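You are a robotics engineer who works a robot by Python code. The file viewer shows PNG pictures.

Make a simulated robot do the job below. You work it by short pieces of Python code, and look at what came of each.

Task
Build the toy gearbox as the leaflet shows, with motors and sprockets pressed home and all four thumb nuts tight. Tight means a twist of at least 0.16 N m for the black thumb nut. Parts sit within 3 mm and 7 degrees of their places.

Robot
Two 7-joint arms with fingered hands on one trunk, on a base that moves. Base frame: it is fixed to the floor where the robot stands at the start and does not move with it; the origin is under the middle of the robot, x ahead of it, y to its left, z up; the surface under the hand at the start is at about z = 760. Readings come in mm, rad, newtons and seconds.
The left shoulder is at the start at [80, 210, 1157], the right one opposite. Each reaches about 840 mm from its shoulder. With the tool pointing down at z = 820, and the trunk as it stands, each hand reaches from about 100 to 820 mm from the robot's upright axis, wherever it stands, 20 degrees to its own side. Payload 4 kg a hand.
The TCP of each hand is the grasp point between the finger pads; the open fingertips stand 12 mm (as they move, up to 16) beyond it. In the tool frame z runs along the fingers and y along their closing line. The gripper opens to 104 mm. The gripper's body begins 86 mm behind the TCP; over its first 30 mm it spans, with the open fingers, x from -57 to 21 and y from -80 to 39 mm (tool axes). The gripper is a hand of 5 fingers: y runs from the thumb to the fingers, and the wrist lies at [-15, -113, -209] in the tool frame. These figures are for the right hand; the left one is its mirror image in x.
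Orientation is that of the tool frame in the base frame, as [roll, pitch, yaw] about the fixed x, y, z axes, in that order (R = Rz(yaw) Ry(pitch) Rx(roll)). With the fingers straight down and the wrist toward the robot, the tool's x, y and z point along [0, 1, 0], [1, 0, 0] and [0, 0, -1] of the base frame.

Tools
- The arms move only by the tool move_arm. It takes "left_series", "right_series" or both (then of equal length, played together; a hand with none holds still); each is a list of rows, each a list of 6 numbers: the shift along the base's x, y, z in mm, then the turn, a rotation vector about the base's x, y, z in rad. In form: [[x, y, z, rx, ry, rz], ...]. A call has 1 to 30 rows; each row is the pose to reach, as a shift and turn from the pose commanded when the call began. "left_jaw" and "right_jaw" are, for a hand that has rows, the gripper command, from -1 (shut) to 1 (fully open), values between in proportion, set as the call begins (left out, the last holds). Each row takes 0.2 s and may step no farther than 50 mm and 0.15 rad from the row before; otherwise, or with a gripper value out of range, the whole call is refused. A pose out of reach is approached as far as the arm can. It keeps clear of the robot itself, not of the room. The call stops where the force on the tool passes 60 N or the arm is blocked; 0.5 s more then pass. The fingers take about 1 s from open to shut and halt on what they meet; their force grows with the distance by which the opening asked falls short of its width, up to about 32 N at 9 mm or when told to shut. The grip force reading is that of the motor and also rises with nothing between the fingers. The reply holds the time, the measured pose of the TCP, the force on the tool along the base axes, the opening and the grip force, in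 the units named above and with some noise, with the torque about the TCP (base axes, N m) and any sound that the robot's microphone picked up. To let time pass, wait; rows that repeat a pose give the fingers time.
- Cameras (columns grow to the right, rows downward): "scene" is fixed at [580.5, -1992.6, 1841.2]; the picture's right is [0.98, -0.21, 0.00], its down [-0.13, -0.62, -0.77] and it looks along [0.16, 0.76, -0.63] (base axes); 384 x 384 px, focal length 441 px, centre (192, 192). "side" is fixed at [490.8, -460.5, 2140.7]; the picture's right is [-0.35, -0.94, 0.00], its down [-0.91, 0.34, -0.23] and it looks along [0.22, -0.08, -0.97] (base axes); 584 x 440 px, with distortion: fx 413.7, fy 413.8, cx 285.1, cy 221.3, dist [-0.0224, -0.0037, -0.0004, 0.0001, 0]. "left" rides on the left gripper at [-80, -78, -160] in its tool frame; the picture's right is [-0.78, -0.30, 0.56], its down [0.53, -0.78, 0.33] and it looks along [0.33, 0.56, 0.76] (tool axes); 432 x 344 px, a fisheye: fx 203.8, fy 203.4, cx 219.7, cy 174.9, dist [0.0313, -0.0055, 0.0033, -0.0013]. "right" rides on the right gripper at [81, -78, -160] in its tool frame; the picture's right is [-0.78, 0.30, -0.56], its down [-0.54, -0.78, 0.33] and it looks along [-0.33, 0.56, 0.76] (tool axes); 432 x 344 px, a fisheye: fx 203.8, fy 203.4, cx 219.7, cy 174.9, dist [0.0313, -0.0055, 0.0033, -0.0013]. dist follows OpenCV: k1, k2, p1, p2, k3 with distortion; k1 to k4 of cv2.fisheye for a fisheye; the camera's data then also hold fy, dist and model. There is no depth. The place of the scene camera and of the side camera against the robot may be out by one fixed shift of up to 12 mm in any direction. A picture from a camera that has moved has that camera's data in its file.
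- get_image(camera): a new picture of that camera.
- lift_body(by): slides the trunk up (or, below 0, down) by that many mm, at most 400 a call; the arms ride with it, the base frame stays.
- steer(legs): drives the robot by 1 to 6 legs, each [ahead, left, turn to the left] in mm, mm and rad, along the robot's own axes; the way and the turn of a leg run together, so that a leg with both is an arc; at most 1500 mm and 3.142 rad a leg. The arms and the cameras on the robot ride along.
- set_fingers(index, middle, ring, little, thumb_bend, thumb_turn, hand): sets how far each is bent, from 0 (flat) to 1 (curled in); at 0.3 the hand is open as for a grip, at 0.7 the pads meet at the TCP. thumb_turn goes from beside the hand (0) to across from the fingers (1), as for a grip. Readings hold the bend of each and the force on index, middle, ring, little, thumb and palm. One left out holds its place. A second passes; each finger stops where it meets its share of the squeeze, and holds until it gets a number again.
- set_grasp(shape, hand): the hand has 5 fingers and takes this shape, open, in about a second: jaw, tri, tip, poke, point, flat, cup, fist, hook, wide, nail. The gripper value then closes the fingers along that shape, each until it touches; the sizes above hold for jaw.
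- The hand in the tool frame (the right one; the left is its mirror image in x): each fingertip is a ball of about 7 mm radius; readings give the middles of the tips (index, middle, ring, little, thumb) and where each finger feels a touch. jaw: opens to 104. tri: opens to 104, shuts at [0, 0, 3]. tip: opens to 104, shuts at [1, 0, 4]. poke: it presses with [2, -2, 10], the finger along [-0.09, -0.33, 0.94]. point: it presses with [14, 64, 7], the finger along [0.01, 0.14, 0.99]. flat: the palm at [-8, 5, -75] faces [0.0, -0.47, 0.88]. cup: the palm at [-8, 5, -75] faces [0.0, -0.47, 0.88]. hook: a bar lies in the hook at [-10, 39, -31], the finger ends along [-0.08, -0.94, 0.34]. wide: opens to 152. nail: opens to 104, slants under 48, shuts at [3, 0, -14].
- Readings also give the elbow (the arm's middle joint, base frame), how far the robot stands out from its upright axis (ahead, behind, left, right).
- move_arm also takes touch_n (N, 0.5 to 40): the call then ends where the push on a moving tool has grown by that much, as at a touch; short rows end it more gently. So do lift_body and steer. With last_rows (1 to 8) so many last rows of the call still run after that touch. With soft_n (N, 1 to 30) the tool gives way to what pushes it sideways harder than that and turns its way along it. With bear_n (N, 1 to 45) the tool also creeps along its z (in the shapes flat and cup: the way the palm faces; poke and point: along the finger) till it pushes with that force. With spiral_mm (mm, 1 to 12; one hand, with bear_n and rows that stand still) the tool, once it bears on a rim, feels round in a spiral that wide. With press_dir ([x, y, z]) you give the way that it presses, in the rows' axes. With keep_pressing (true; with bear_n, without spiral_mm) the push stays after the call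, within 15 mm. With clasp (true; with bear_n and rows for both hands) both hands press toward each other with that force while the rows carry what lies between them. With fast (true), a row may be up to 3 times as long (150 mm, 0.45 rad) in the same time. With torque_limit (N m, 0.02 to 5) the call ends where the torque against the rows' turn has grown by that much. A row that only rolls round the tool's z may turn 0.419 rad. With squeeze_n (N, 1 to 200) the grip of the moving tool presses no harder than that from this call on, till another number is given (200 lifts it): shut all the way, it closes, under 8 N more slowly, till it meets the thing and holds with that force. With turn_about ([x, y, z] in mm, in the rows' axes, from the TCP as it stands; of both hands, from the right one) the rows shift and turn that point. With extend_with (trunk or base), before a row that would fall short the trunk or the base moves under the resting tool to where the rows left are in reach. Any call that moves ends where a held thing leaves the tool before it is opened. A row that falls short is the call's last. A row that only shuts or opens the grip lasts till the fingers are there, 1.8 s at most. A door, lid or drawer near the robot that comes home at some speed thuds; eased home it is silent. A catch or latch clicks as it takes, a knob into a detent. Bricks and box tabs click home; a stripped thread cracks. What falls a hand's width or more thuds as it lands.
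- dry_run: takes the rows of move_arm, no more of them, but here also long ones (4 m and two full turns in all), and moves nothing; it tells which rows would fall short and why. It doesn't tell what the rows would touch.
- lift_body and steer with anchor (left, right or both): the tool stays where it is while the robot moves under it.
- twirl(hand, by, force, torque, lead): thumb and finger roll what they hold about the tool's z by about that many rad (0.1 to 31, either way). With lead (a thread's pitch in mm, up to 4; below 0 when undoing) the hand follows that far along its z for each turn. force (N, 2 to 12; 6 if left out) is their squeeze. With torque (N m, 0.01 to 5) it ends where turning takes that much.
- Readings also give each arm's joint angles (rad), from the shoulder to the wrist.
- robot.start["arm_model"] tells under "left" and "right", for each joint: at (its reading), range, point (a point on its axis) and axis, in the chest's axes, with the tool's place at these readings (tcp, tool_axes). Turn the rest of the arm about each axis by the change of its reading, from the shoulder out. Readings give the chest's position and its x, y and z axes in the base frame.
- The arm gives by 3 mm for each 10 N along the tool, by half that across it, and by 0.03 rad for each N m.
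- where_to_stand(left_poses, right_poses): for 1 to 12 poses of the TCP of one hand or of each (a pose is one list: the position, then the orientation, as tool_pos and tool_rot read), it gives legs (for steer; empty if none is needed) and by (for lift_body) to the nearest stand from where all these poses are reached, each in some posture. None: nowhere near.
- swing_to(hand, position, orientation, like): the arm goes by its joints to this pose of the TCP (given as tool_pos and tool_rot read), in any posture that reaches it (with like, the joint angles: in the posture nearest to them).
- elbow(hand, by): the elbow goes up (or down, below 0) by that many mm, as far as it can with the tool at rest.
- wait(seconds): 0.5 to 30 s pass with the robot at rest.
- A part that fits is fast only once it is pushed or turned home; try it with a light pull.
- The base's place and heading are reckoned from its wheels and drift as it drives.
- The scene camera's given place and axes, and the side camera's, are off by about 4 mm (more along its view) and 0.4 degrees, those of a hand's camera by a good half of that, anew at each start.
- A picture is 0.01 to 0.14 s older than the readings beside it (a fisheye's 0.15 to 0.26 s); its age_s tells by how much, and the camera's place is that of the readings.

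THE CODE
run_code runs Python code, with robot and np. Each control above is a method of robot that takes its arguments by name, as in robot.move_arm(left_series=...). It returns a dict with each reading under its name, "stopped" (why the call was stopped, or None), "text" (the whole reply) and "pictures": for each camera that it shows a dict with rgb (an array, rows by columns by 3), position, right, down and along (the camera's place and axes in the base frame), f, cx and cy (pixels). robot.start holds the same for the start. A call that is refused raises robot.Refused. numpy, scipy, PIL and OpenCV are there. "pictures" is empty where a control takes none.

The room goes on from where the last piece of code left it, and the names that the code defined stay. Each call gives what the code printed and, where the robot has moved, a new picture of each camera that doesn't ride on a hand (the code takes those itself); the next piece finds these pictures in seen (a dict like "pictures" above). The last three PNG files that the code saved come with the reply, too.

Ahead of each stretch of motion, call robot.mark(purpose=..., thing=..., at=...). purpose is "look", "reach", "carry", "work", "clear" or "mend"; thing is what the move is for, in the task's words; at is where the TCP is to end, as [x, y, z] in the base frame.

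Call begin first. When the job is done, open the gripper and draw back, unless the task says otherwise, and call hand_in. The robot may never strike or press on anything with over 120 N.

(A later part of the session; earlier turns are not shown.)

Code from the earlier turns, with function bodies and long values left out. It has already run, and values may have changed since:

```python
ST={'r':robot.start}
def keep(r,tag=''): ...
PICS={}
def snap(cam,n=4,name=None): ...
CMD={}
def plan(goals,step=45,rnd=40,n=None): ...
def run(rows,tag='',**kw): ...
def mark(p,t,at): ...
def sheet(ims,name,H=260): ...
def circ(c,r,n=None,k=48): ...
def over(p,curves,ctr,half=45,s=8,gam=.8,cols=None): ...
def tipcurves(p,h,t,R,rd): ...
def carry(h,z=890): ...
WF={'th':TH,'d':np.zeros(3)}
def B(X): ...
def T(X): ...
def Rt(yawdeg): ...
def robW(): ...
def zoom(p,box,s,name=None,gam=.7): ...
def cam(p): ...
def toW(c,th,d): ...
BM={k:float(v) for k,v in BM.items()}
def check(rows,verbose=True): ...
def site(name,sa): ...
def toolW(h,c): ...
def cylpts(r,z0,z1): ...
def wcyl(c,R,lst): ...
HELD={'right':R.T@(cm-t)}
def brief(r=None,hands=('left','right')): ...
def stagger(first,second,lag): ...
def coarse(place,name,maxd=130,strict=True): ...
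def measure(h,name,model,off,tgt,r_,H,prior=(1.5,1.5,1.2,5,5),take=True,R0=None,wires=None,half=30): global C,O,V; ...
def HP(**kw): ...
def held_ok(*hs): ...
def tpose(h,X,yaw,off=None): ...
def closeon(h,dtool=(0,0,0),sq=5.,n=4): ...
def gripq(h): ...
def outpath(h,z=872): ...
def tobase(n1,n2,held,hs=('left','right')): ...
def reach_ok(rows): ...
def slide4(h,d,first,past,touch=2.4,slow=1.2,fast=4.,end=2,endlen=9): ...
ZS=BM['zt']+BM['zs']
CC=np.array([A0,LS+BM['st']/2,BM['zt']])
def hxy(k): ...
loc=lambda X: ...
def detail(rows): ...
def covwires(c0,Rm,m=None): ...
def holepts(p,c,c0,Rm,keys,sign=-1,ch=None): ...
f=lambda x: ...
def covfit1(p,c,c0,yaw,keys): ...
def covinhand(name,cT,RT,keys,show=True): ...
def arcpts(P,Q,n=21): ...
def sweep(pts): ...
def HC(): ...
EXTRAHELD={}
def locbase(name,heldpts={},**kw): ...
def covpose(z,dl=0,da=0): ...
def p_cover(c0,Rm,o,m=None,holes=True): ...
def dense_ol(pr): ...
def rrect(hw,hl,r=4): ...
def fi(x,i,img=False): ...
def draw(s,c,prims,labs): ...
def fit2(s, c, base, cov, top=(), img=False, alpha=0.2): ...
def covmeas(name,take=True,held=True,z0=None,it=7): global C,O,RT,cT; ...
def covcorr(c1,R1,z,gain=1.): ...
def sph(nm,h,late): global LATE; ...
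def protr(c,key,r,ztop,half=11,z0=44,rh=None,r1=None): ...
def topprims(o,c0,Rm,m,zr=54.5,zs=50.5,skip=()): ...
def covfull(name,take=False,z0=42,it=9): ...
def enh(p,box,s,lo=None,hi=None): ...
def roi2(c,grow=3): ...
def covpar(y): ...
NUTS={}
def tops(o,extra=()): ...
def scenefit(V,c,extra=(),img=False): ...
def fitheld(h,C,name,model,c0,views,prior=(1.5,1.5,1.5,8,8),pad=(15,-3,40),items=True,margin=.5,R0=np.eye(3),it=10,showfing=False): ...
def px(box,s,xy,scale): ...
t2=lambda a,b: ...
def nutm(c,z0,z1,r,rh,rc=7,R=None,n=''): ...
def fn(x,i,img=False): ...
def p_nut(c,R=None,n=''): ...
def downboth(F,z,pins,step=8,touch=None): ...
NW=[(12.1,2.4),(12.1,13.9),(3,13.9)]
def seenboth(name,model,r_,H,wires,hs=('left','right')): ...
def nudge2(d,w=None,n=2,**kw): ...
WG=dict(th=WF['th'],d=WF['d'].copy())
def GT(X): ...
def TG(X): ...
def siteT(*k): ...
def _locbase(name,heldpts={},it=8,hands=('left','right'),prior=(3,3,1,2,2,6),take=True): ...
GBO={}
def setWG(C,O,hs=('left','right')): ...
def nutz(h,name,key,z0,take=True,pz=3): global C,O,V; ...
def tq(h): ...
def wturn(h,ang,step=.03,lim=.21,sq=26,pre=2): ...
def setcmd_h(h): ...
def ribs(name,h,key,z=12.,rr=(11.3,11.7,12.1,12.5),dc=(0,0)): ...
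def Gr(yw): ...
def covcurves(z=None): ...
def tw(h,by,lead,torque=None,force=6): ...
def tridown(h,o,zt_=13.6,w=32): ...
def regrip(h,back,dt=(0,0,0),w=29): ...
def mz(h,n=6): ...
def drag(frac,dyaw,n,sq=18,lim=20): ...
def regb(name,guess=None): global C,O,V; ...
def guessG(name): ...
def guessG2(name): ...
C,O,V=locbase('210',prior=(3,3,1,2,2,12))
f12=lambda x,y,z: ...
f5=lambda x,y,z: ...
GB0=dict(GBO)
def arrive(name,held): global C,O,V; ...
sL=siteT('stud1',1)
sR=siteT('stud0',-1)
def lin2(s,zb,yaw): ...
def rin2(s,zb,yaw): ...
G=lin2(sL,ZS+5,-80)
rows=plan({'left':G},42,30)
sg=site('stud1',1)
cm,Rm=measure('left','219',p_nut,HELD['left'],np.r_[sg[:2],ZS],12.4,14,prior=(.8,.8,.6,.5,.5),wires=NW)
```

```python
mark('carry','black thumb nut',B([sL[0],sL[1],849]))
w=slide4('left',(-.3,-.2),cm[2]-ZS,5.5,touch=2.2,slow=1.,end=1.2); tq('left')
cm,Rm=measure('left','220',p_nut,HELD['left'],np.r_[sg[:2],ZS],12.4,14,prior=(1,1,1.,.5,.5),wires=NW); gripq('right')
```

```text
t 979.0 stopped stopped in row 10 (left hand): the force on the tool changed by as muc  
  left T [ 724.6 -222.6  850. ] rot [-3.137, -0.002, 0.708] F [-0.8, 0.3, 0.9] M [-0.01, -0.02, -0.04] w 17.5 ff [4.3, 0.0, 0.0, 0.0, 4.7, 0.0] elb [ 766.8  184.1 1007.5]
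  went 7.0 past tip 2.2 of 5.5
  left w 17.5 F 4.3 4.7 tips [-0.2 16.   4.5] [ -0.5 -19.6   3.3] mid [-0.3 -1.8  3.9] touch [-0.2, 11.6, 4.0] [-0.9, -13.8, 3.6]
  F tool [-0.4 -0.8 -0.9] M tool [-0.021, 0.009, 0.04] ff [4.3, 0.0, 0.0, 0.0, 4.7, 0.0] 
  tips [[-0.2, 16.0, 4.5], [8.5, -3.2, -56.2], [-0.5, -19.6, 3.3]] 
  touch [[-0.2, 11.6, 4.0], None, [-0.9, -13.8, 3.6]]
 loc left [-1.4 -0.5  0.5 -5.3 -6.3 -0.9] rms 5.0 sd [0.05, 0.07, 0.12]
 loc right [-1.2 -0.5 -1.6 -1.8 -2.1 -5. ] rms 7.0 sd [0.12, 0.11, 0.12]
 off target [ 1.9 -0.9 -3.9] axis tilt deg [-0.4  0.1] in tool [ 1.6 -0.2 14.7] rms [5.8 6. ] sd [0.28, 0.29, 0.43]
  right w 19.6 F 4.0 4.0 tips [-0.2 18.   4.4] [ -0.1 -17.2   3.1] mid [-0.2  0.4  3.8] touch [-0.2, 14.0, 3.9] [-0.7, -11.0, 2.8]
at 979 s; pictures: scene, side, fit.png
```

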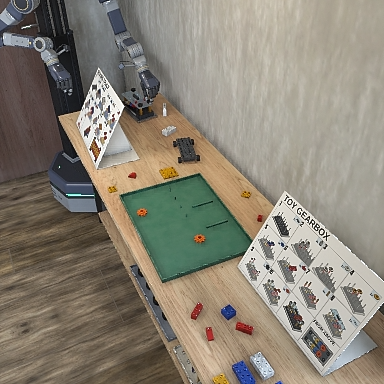

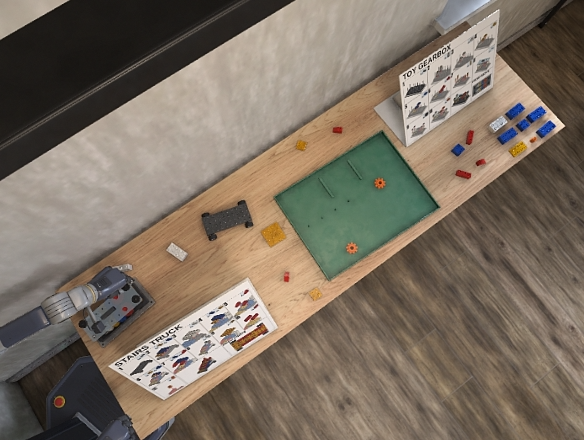

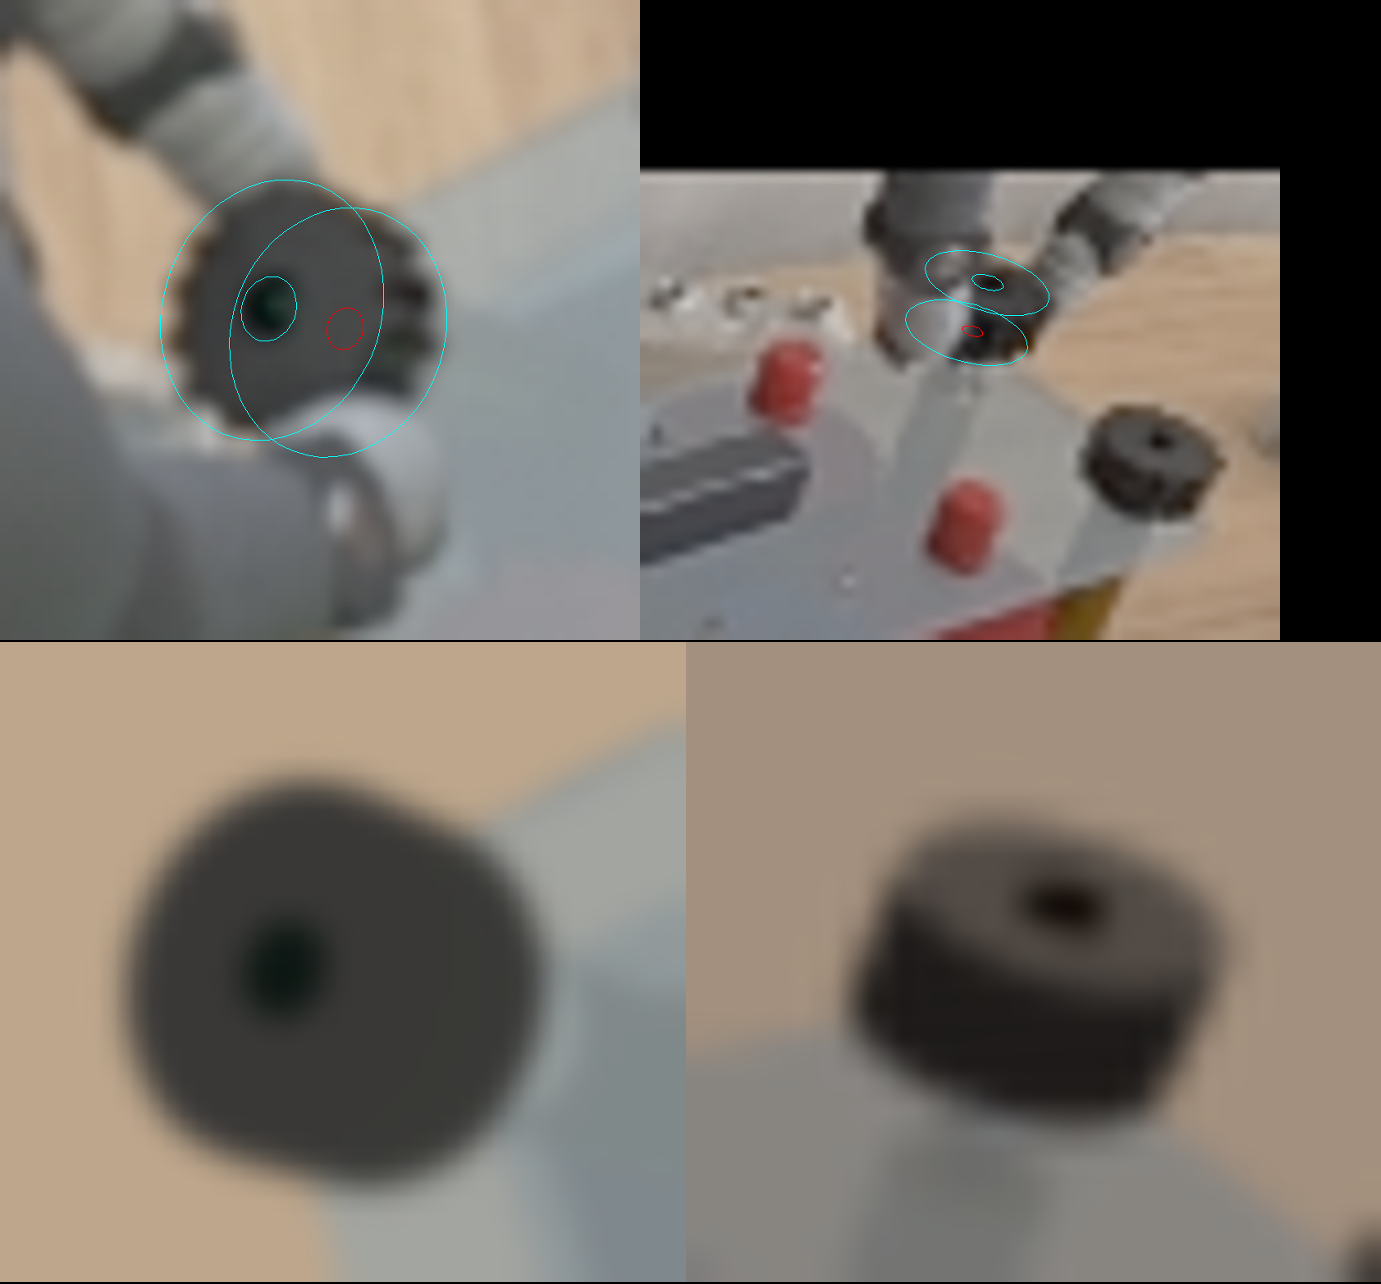

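```python
EXTRAHELD.clear(); EXTRAHELD.update(HP(left=(12.4,14)))
G=rin2(sR,ZS+5,-25); rows=plan({'right':G},40,30); dm=check(rows); assert reach_ok(rows) and dm>20
mark('carry','black thumb nut',G[-1][0]); r=run(rows); brief(); held_ok('left','right'); gripq('right')
sg=site('stud0',-1)
cm,Rm=measure('right','221',p_nut,HELD['right'],np.r_[sg[:2],ZS],12.4,14,prior=(.8,.8,.6,.5,.5),wires=NW)
sheet([over(C['right'],covcurves()+wcyl(np.r_[site('stud0',1)[:2],832.4],np.eye(3),NW),CC+[0,50,45],half=62,s=6,gam=.6),zoom(PICS['l221'],(0,0,432,344),2)],'fit2.png',688)
```

```text
right leaf/wall/table [ 27.4 165.  170.1] ik 0.0 elbow [330.5 168.  985.5]
arm-arm 28
t 982.1 stopped   
  left T [ 725.  -222.6  850. ] rot [-3.138, -0.002, 0.708] F [-0.8, -0.3, 1.0] M [-0.04, 0.03, -0.05] w 17.5 ff [4.3, 0.1, 0.0, 0.1, 4.6, 0.1] elb [ 768.2  183.6 1004.6]
  right T [655.1 -62.8 859.1] rot [-3.138, 0.004, 1.666] F [0.2, 0.2, 0.5] M [0.02, 0.02, 0.01] w 19.5 ff [4.0, 0.0, 0.0, 0.0, 4.0, 0.1] elb [333.8 166.3 985.6]
 held [('left', 17.5, 4.3, 4.6), ('right', 19.5, 4.0, 4.0)]
  right w 19.5 F 4.0 4.0 tips [-0.2 18.   4.4] [ -0.1 -17.2   3.1] mid [-0.2  0.4  3.8] touch [-0.3, 12.4, 4.1] [-0.5, -10.6, 3.4]
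 loc left [-1.4 -0.6  0.6 -3.3 -1.4 -0.8] rms 5.2 sd [0.05, 0.07, 0.12]
 loc right [-0.8 -0.2  0.   0.5 -1.7  2.7] rms 4.9 sd [0.1, 0.12, 0.22]
Traceback (most recent call last):
  File "code313", line 5, in <module>
    cm,Rm=measure('right','221',p_nut,HELD['right'],np.r_[sg[:2],ZS],12.4,14,prior=(.8,.8,.6,.5,.5),wires=NW)
          ~~~~~~~^^^^^^^^^^^^^^^^^^^^^^^^^^^^^^^^^^^^^^^^^^^^^^^^^^^^^^^^^^^^^^^^^^^^^^^^^^^^^^^^^^^^^^^^^^^^
  File "code56", line 8, in measure
    cm,Rm,x,e,sd,ims=fitheld(h,C,name,model,t+R@np.array(off,float),('left','right'),prior=prior,pad=(r_+3,-3,H+3),margin=-1.2,R0=R0)
                     ~~~~~~~^^^^^^^^^^^^^^^^^^^^^^^^^^^^^^^^^^^^^^^^^^^^^^^^^^^^^^^^^^^^^^^^^^^^^^^^^^^^^^^^^^^^^^^^^^^^^^^^^^^^^^^^^
  File "code236", line 30, in fitheld
    Vs[g]=PV(c,(*(uv.min(0)-3),*(uv.max(0)+4)),m,ss=8,hp=.7)
          ~~^^^^^^^^^^^^^^^^^^^^^^^^^^^^^^^^^^^^^^^^^^^^^^^^
  File "code23", line 24, in __init__
    s.Wb=cv2.GaussianBlur(s.W,(0,0),3)+1e-3
         ~~~~~~~~~~~~~~~~^^^^^^^^^^^^^
cv2.error: OpenCV(4.12.0) /io/opencv/modules/imgproc/src/smooth.dispatch.cpp:618: error: (-215:Assertion failed) !_src.empty() in function 'GaussianBlur'
at 982 s; pictures: scene, side
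```

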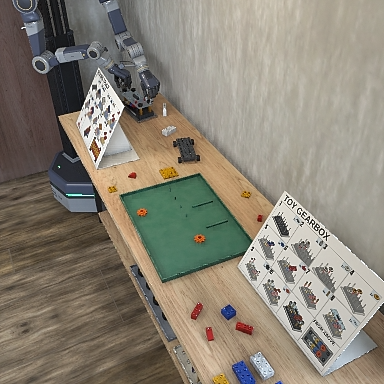

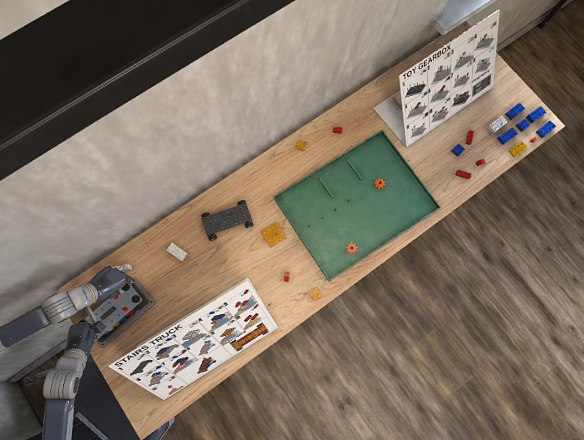

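```python
def measure1(h,name,model,off,tgt,r_,H,prior=(.8,.8,.3,.5,.5),take=True,wires=None,half=30):
    global C,O,V
    hp=cylpts(r_+2,off[2]-H-2,off[2]+2); C,O,V=locbase(name,{h:hp},take=take,hands=(h,)); t,R=toolW(h,C[h])
    cm,Rm,x,e,sd,ims=fitheld(h,C,name,model,t+R@np.array(off,float),(h,),prior=prior,pad=(r_+3,-3,H+3),margin=-1.2,R0=R@np.diag([1,-1,-1.]))
    print(' off target',cm-tgt,'in tool',R.T@(cm-t),'rms',np.round(e,1),'sd',sd[:3].round(2).tolist(),'by pinch',t+R@np.array(off,float)-tgt)
    cv=wcyl(cm,Rm,wires)+[circ(tgt,2)]
    sheet([over(C[h],cv,cm+[0,0,3],half=half,s=13,gam=.6,cols=[(0,255,255)]*(len(cv)-1)+[(255,0,0)]),V[h].I*(.5+.5*V[h].W[...,None]),scenefit(V[h],C[h],img=True)],'fit.png',560)
    return cm,Rm
cm,Rm=measure1('right','221',p_nut,[-.2,.6,13.4],np.r_[sg[:2],ZS],12.4,14,take=False,wires=NW)
sheet([over(C['right'],covcurves()+wcyl(np.r_[site('stud0',1)[:2],832.4],np.eye(3),NW),CC+[0,70,45],half=62,s=6,gam=.6)],'fit2.png',744)
```

```text
loc right [-0.8 -0.2  0.   0.5 -1.7  2.7] rms 4.9 sd [0.1, 0.12, 0.22]
 off target [ 0.5 -2.3  5.4] in tool [-0.2  1.5 13.7] rms [5.4] sd [0.18, 0.24, 0.28] by pinch [-0.3 -1.9  5.6]
at 982 s; pictures: fit.png, fit2.png
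```

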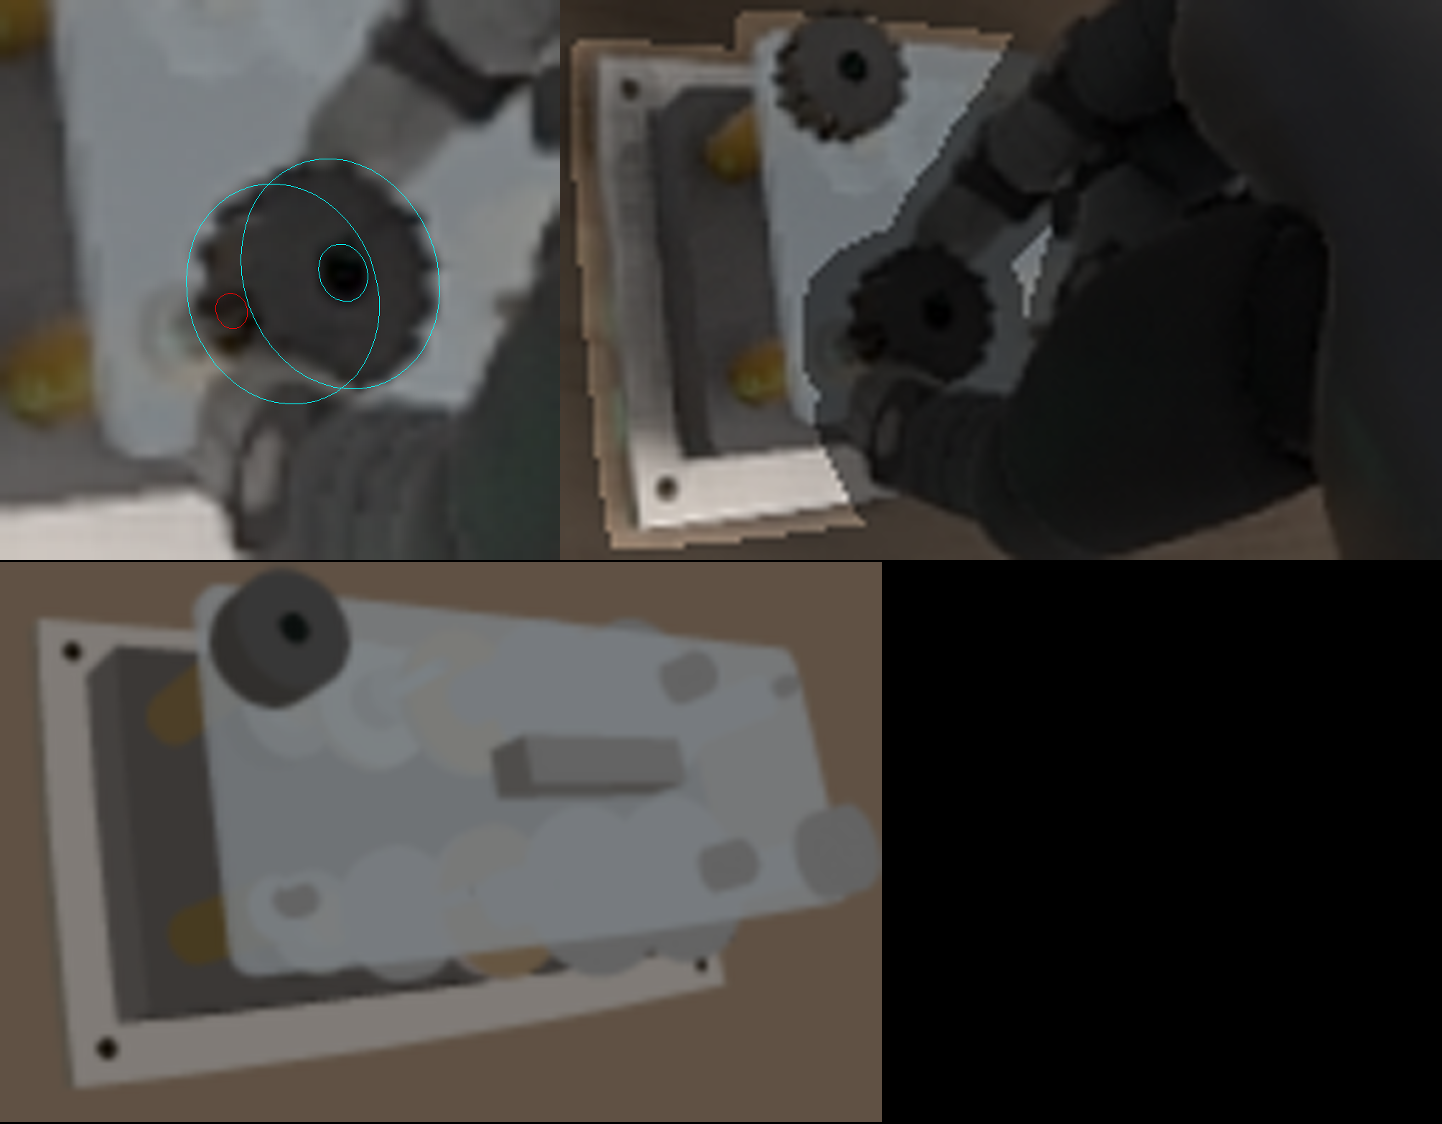

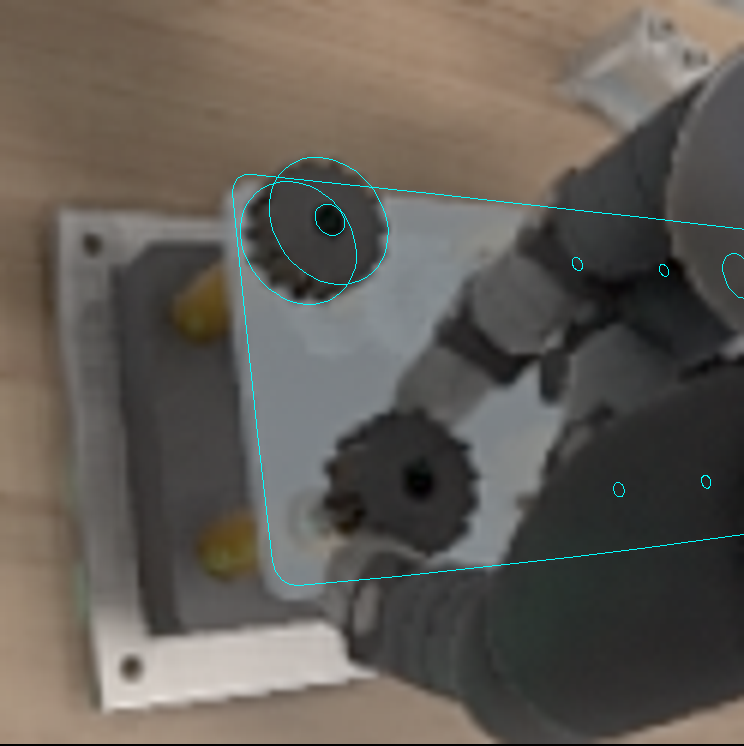

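```python
mark('carry','black thumb nut',B([sR[0],sR[1],850]))
w=slide4('right',(-.4,1.9),5.6,5.2,touch=2.2,slow=1.,end=1.2); tq('right')
cm,Rm=measure1('right','222',p_nut,[-.2,.6,13.4],np.r_[sg[:2],ZS],12.4,14,wires=NW); gripq('left')
```

```text
t 984.6 stopped stopped in row 9 (right hand): the force on the tool changed by as muc  
  right T [655.1 -60.1 850. ] rot [-3.137, 0.004, 1.666] F [0.2, 0.5, 0.4] M [0.03, -0.01, 0.01] w 21.0 ff [5.0, 0.1, 0.0, 0.0, 4.6, 0.0] elb [326.4 165.9 986.9]
  went 9.1 past tip 3.5 of 5.2
  right w 21.0 F 5.0 4.6 tips [-0.2 18.   4.4] [ -0.1 -17.2   3.1] mid [-0.2  0.4  3.8] touch [0.4, 13.0, 4.6] [2.1, -10.2, 2.7]
  F tool [ 0.5  0.2 -0.4] M tool [-0.013, 0.029, -0.01] ff [5.0, 0.1, 0.0, 0.0, 4.6, 0.0] 
  tips [[-0.2, 18.0, 4.4], [-8.7, -3.2, -55.7], [-0.1, -17.2, 3.1]] 
  touch [[0.4, 13.0, 4.6], None, [2.1, -10.2, 2.7]]
 loc right [-1.6  0.1  0.3  0.5 -1.1  0.1] rms 4.8 sd [0.1, 0.11, 0.22]
 off target [-0.4 -0.2 -3.6] in tool [-0.3  1.6 13.6] rms [5.4] sd [0.16, 0.22, 0.27] by pinch [-1.3  0.5 -3.3]
  left w 17.5 F 4.3 4.8 tips [-0.2 16.   4.5] [ -1.8 -19.3   3.2] mid [-1.  -1.7  3.9] touch [-0.5, 11.0, 3.5] [-0.9, -13.0, 3.3]
at 985 s; pictures: scene, side, fit.png
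```

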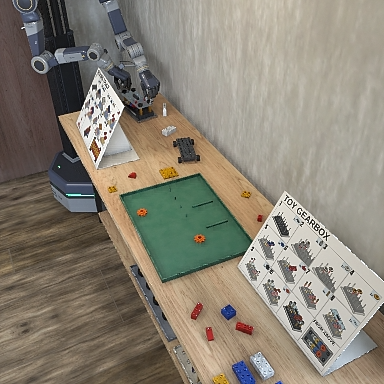

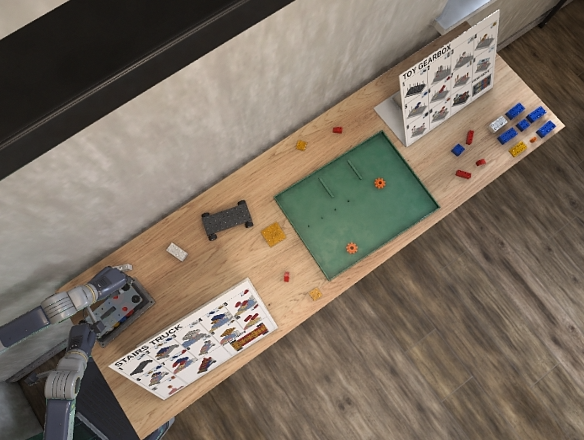

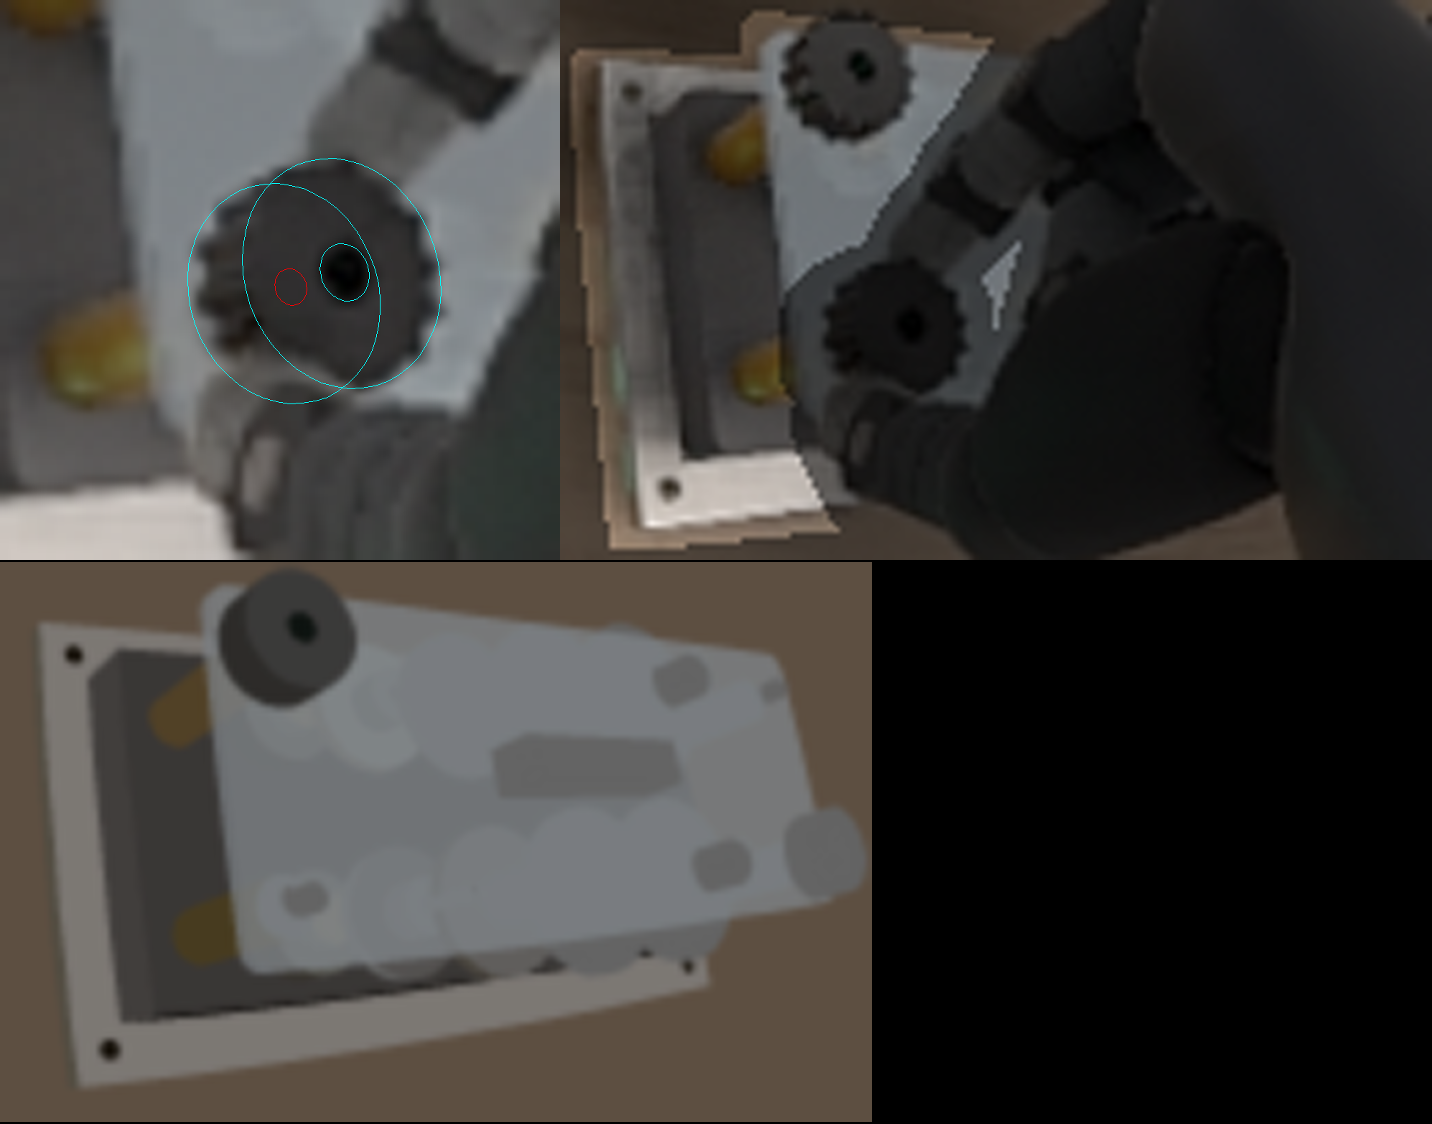

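```python
mark('work','black thumb nut',B([sL[0],sL[1],847]))
r=tw('left',20.5,1.0); gripq('right'); brief(hands=('right',))
def nutz(h,name,key,z0,take=True,pz=3,views=('left','right')):
    global C,O,V
    s=site(*key); keepN=NUTS.pop(key,None); t,R=toolW(h,toW(cam(snap(h,1)),WG['th'],WG['d']))
    C,O,V=locbase(name,{h:(np.r_[s[:2],z0]+cylpts(16,-3,17)-t)@R},take=take,hands=views)
    cm,Rm,x,e,sd,ims=fitheld(h,C,name,p_nut,np.r_[s[:2],z0],views,prior=(.5,.5,pz,.3,.3),pad=(15,-3,17),margin=-.5)
    if keepN is not None: NUTS[key]=keepN
    tt,R=toolW(h,C[h]); o=R.T@(cm-tt); print(' nut',cm-np.r_[s[:2],832.2],'in tool',o,'rms',np.round(e,1),'sd',sd[:3].round(2).tolist())
    sheet([over(C[g],wcyl(cm,Rm,NW)+tipcurves(C[g],h,tt,R,ST['r']),cm+[0,0,6],half=30,s=10,gam=.55) for g in views],'fit.png',600); return cm,o
EXTRAHELD.clear(); EXTRAHELD.update(HP(right=(12.4,14)))
cm,o=nutz('left','223',('stud1',1),833,pz=2,views=('left',))
```

```text
t 1042.0 stopped it turns too hard, or the strokes slip, at about 0.12 N m  
  left T [ 724.2 -223.7  847.9] rot [-3.137, -0.001, 0.709] F [0.4, -0.9, 0.0] M [-0.01, 0.0, -0.02] w 22.0 ff [0.1, 0.1, 0.1, 0.0, 0.1, 0.0] elb [ 765.8  182.  1004.9]
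['stops so far: 1', 'fingers rolled: 19.967', 'strokes: 29', 'stopped: it turns too hard, or the strokes slip, at about 0.12 N m']
  left w 22.0 F 0.1 0.1 tips [-8.  19.1  4.7] [  6.5 -20.6   2.9] mid [-0.8 -0.8  3.8] touch None None
  sank 2.1 took 57.4
  right w 21.8 F 4.5 4.6 tips [-0.2 18.   4.4] [ -0.1 -17.2   3.1] mid [-0.2  0.4  3.8] touch [-0.4, 13.6, 4.4] [0.2, -11.5, 3.0]
t 1042.0 stopped it turns too hard, or the strokes slip, at about 0.12 N m  
  right T [655.3 -59.7 849.7] rot [-3.138, 0.004, 1.666] F [-0.4, -0.1, -0.1] M [-0.03, -0.02, -0.01] w 21.8 ff [4.5, 0.0, 0.1, 0.0, 4.6, 0.0] elb [326.8 170.  987.6]
 loc left [-1.2 -0.4  1.  -1.3 -1.2 -0.7] rms 5.2 sd [0.06, 0.07, 0.12]
 nut [ 1.  -0.3  0.2] in tool [ 0.4 -1.1 16.3] rms [7.8] sd [0.29, 0.28, 0.53]
at 1042 s; pictures: scene, side, fit.png
```

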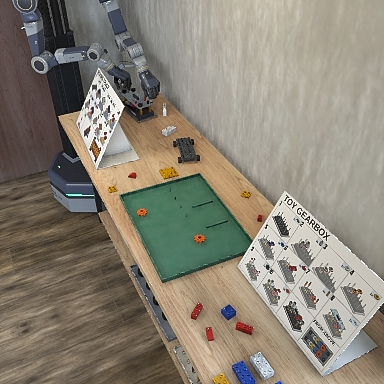

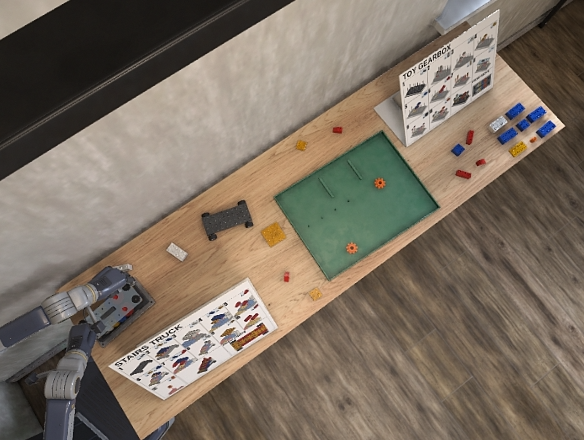

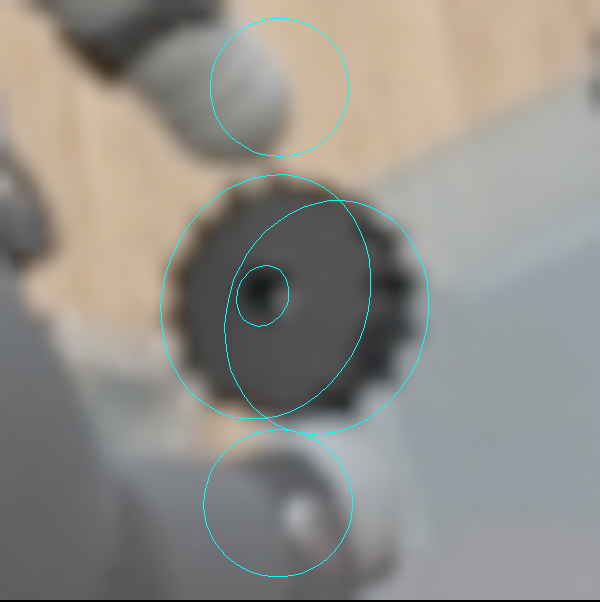

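```python
NUTS['stud1',1]=832.4-BM['zt']; EXTRAHELD.clear()
mark('work','black thumb nut',B([sR[0],sR[1],847.5]))
r=tw('right',20.5,.7)
cm,o=nutz('right','224',('stud0',-1),833,pz=2,views=('right',))
```

```text
t 1095.6 stopped it turns too hard, or the strokes slip, at about 0.11 N m  
  right T [656.6 -59.6 847.6] rot [-3.137, 0.003, 1.667] F [-0.4, 0.2, -0.5] M [0.02, 0.03, -0.01] w 32.7 ff [0.1, 0.1, 0.1, 0.1, 0.1, 0.0] elb [324.8 169.2 988.3]
['stops so far: 1', 'fingers rolled: 19.146', 'strokes: 27', 'stopped: it turns too hard, or the strokes slip, at about 0.11 N m']
  right w 32.7 F 0.1 0.1 tips [ 0.1 22.8  4. ] [ -0.5 -21.7   1.9] mid [-0.2  0.6  3. ] touch None None
  sank 2.1 took 53.6
 loc right [-2.3 -1.3 -0.3  0.9 -1.7 -2.7] rms 4.6 sd [0.12, 0.12, 0.22]
 nut [-0.5 -0.5 -0.6] in tool [-0.7  1.1 15.7] rms [6.3] sd [0.13, 0.35, 0.58]
at 1096 s; pictures: scene, side, fit.png
```

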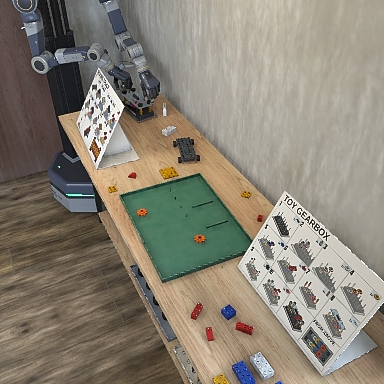

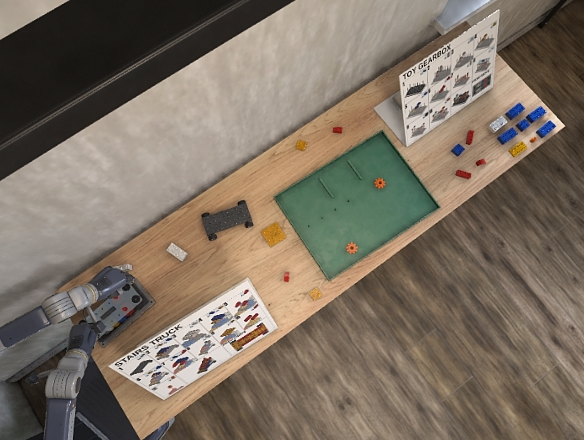

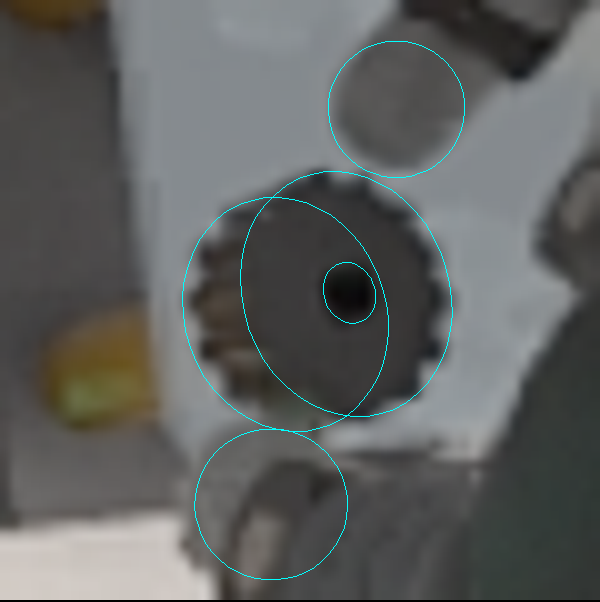

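```python
NUTS['stud0',-1]=832.4-BM['zt']
def upthen(h,up,goals,step=42,rnd=25):
    t,R=CMD[h]; CMD[h]=(t+[0,0,up],R); rows=plan({h:goals},step,rnd)[h]; CMD[h]=(t,R); rows[:,2]+=up
    return np.r_[np.array([[0,0,up*k,0,0,0] for k in(.2,.6,.92)]),rows]
t=T(CMD['right'][0]); gr=[(B([t[0]-60,t[1]+14,890]),Rt(-33)),(B((500,-25,893)),Rt(-55)),carry('right')]
ra={'right':upthen('right',28,gr)}
tl=T(CMD['left'][0]); gl=[tpose('left',[tl[0],tl[1]+.6,865],-45,(0,0,0))]
rl=upthen('left',17,gl,step=40); rl=np.r_[rl[:3],np.repeat(rl[2:3],2,0),rl[3:]]
rows=stagger(ra,{'left':rl},0); print(len(rows['left'])); dm=check(rows); assert reach_ok(rows) and dm>20
mark('clear','black thumb nut',carry('right')[0]); r=run(rows); brief()
mark('work','black thumb nut',B([tl[0],tl[1],847]))
r=keep(robot.set_grasp(shape='tri',hand='left'))
cm,o=nutz('left','225',('stud1',1),832.2,pz=.5)
```

```text
13
left leaf/wall/table [ 64.6  57.1 193.1] ik 0.0 elbow [ 746.9  148.8 1019.8]
right leaf/wall/table [ 25.7 162.  170.6] ik 0.0 elbow [ 127.6  298.7 1089.5]
arm-arm 27
t 1098.7 stopped   
  left T [ 724.8 -224.1  864.2] rot [3.139, -0.005, 1.316] F [-0.2, 0.2, -0.2] M [0.01, -0.02, -0.06] w 30.4 ff [0.1, 0.0, 0.1, 0.1, 0.0, 0.0] elb [ 745.7  151.7 1015.8]
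  right T [376.1 -27.6 888.5] rot [3.136, -0.004, 0.824] F [0.7, 0.2, 0.0] M [0.0, 0.01, 0.04] w 30.2 ff [0.0, 0.0, 0.1, 0.0, 0.0, 0.0] elb [ 118.7  296.8 1096.3]
 loc left [-0.7 -0.7  0.4 -3.6 -3.5 -2.2] rms 4.6 sd [0.09, 0.1, 0.19]
 loc right [-1.1 -0.4 -0.3 -2.9 -3.  -3.2] rms 7.1 sd [0.12, 0.11, 0.11]
 nut [ 1.7 -0.2 -0.1] in tool [ 1.2  0.5 33.8] rms [7.7 4.2] sd [0.27, 0.14, 0.38]
at 1104 s; pictures: scene, side, fit.png
```

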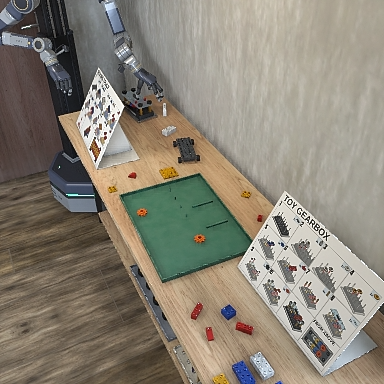

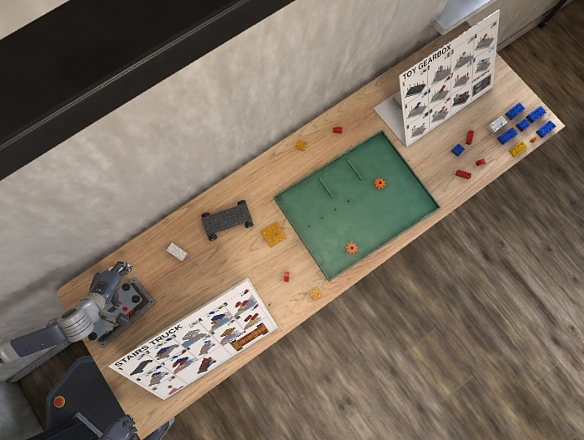

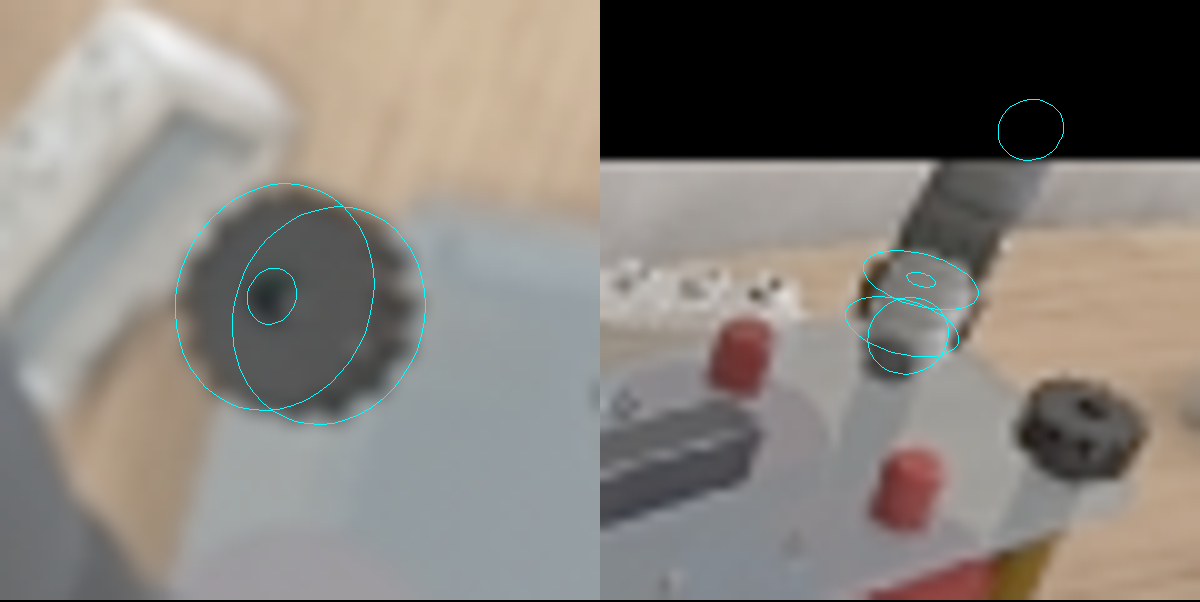

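```python
r=tridown('left',np.array([.7,.3,32.3]),zt_=14.2,w=32)
cm,o=nutz('left','226',('stud1',1),832.6,pz=.8)
```

```text
[ -0.2   0.3 -18.1]
t 1109.1 stopped   
  left T [ 723.8 -222.2  847.4] rot [3.139, -0.006, 1.315] F [0.1, -1.0, 0.3] M [0.02, 0.02, -0.02] w 31.9 ff [0.0, 0.0, 0.0, 0.0, 0.1, 0.0] elb [ 740.8  155.  1016.6]
[[-9.1, 22.5, 4.8], [9.2, 22.3, 3.9], [0.3, -23.4, 2.9]] None
 loc left [-0.6 -0.2  1.5 -5.4 -2.9 -5.5] rms 4.7 sd [0.09, 0.08, 0.17]
 loc right [-1.2 -0.3 -0.3  0.1 -3.2 -2.6] rms 7.1 sd [0.13, 0.12, 0.13]
 nut [ 1.5 -0.2  0.6] in tool [ 0.5 -0.  16.2] rms [5.7 5.1] sd [0.29, 0.13, 0.44]
at 1109 s; pictures: scene, side, fit.png
```

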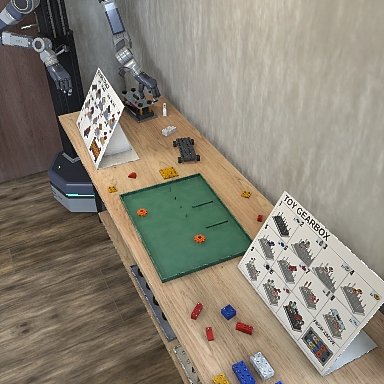

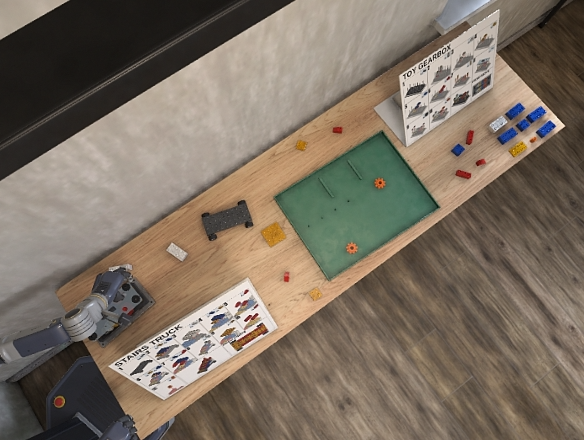

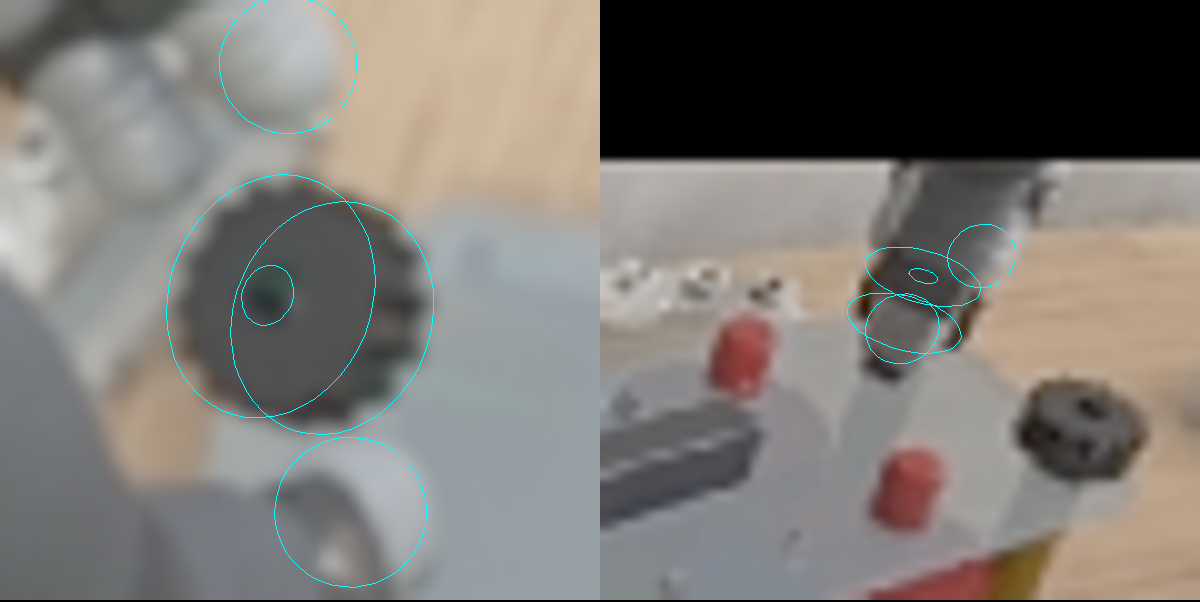

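```python
print(T(CMD['left'][0]))
def gripturn(h,dt,ang,lim=.22,step=.07):
    r=closeon(h,dt,sq=26,n=4); tq(h)
    ff=r[h+'_finger forces']; assert min(ff[0],ff[1])>4 and ff[4]>12 and np.linalg.norm(r[h+'_force'][:2])<4.5 and abs(r[h+'_force'][2])<4
    rows=[[0,0,0,0,0,-step*(i+1)] for i in range(int(round(ang/step)))]; check({h:np.array(rows)}); assert reach_ok({h:rows})
    return wturn(h,ang,step=step,lim=lim,pre=0)
r=gripturn('left',(-.2,-.3,.8),1.19)
```

```text
[ 724.  -222.7  846.9]
t 1110.9 stopped   
  left T [ 724.2 -221.8  845.8] rot [3.139, -0.006, 1.317] F [-0.1, 0.1, -1.6] M [-0.02, -0.02, 0.0] w 16.0 ff [12.1, 13.1, 0.0, 0.0, 23.0, 0.0] elb [ 740.8  155.  1016.6]
  F tool [ 0.3 -0.4 -0.1] M tool [-0.024, -0.014, -0.0] ff [12.1, 13.1, 0.0, 0.0, 23.0, 0.0] 
  tips [[-7.8, 15.2, 3.4], [9.1, 14.0, 4.0], [0.2, -15.1, 3.0]] 
  touch [[-7.1, 11.3, 3.6], [5.9, 11.8, 2.7], [0.1, -11.3, 2.4]]
left leaf/wall/table [ 65.2  33.5 192.2] ik 0.0 elbow [ 791.5  174.  1017.6]
arm-arm 202
t 1116.0 stopped   
  left T [ 719.2 -225.5  850.8] rot [3.129, -0.005, 0.124] F [-2.8, -8.3, 2.6] M [0.0, 0.06, 0.06] w 0.2 ff [7.7, 0.0, 0.0, 0.0, 0.1, 0.0] elb [ 792.8  176.5 1017. ]
['stops so far: 1']
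  F tool [-3.8  7.9 -2.5] M tool [0.008, -0.059, -0.061] ff [7.7, 0.0, 0.0, 0.0, 0.1, 0.0] 
  tips [[-11.5, 1.5, 2.0], [6.4, 12.6, 4.8], [3.5, 8.5, -4.0]] 
  touch [[-7.6, -0.6, 3.5], None, None]
  turned deg 68.4
at 1116 s; pictures: scene, side
```

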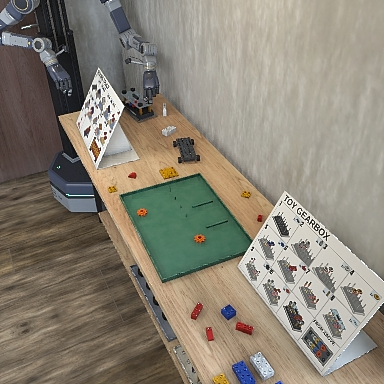

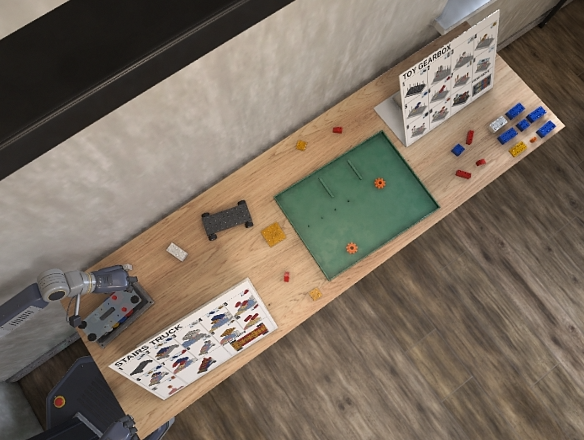

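```python
print(T(CMD['left'][0]),T(ST['r']['left_tool_pos']))
C,O,V=locbase('227',prior=(5,5,1.5,3,3,40),it=12); old=dict(WG); setWG(C,O); tt,R=toolW('left',C['left']); print('nut in tool',R.T@(np.r_[site('stud1',1)[:2],832.4]-tt))
sheet([zoom(PICS['l227'],(170,150,330,310),5,gam=.6),zoom(PICS['r227'],(40,0,180,120),6,gam=.6)],'fit.png',720)
sheet([im for h in('left','right') for im in(V[h].I,scenefit(V[h],C[h],img=True))],'fit2.png',380)
```

```text
[ 719.2 -225.5  850.8] [ 719.2 -225.5  850.8]
 loc left [-2.1 -2.9  1.5 -1.  -2.5  2. ] rms 4.5 sd [0.05, 0.07, 0.14]
 loc right [-1.7 -3.4 -0.2  4.3 -2.4 -8.7] rms 7.4 sd [0.12, 0.11, 0.13]
 gearbox moved [10.1 37.1  0. ] deg 6.21
nut in tool [ 1.1 -8.  18.6]
at 1116 s; pictures: fit.png, fit2.png
```

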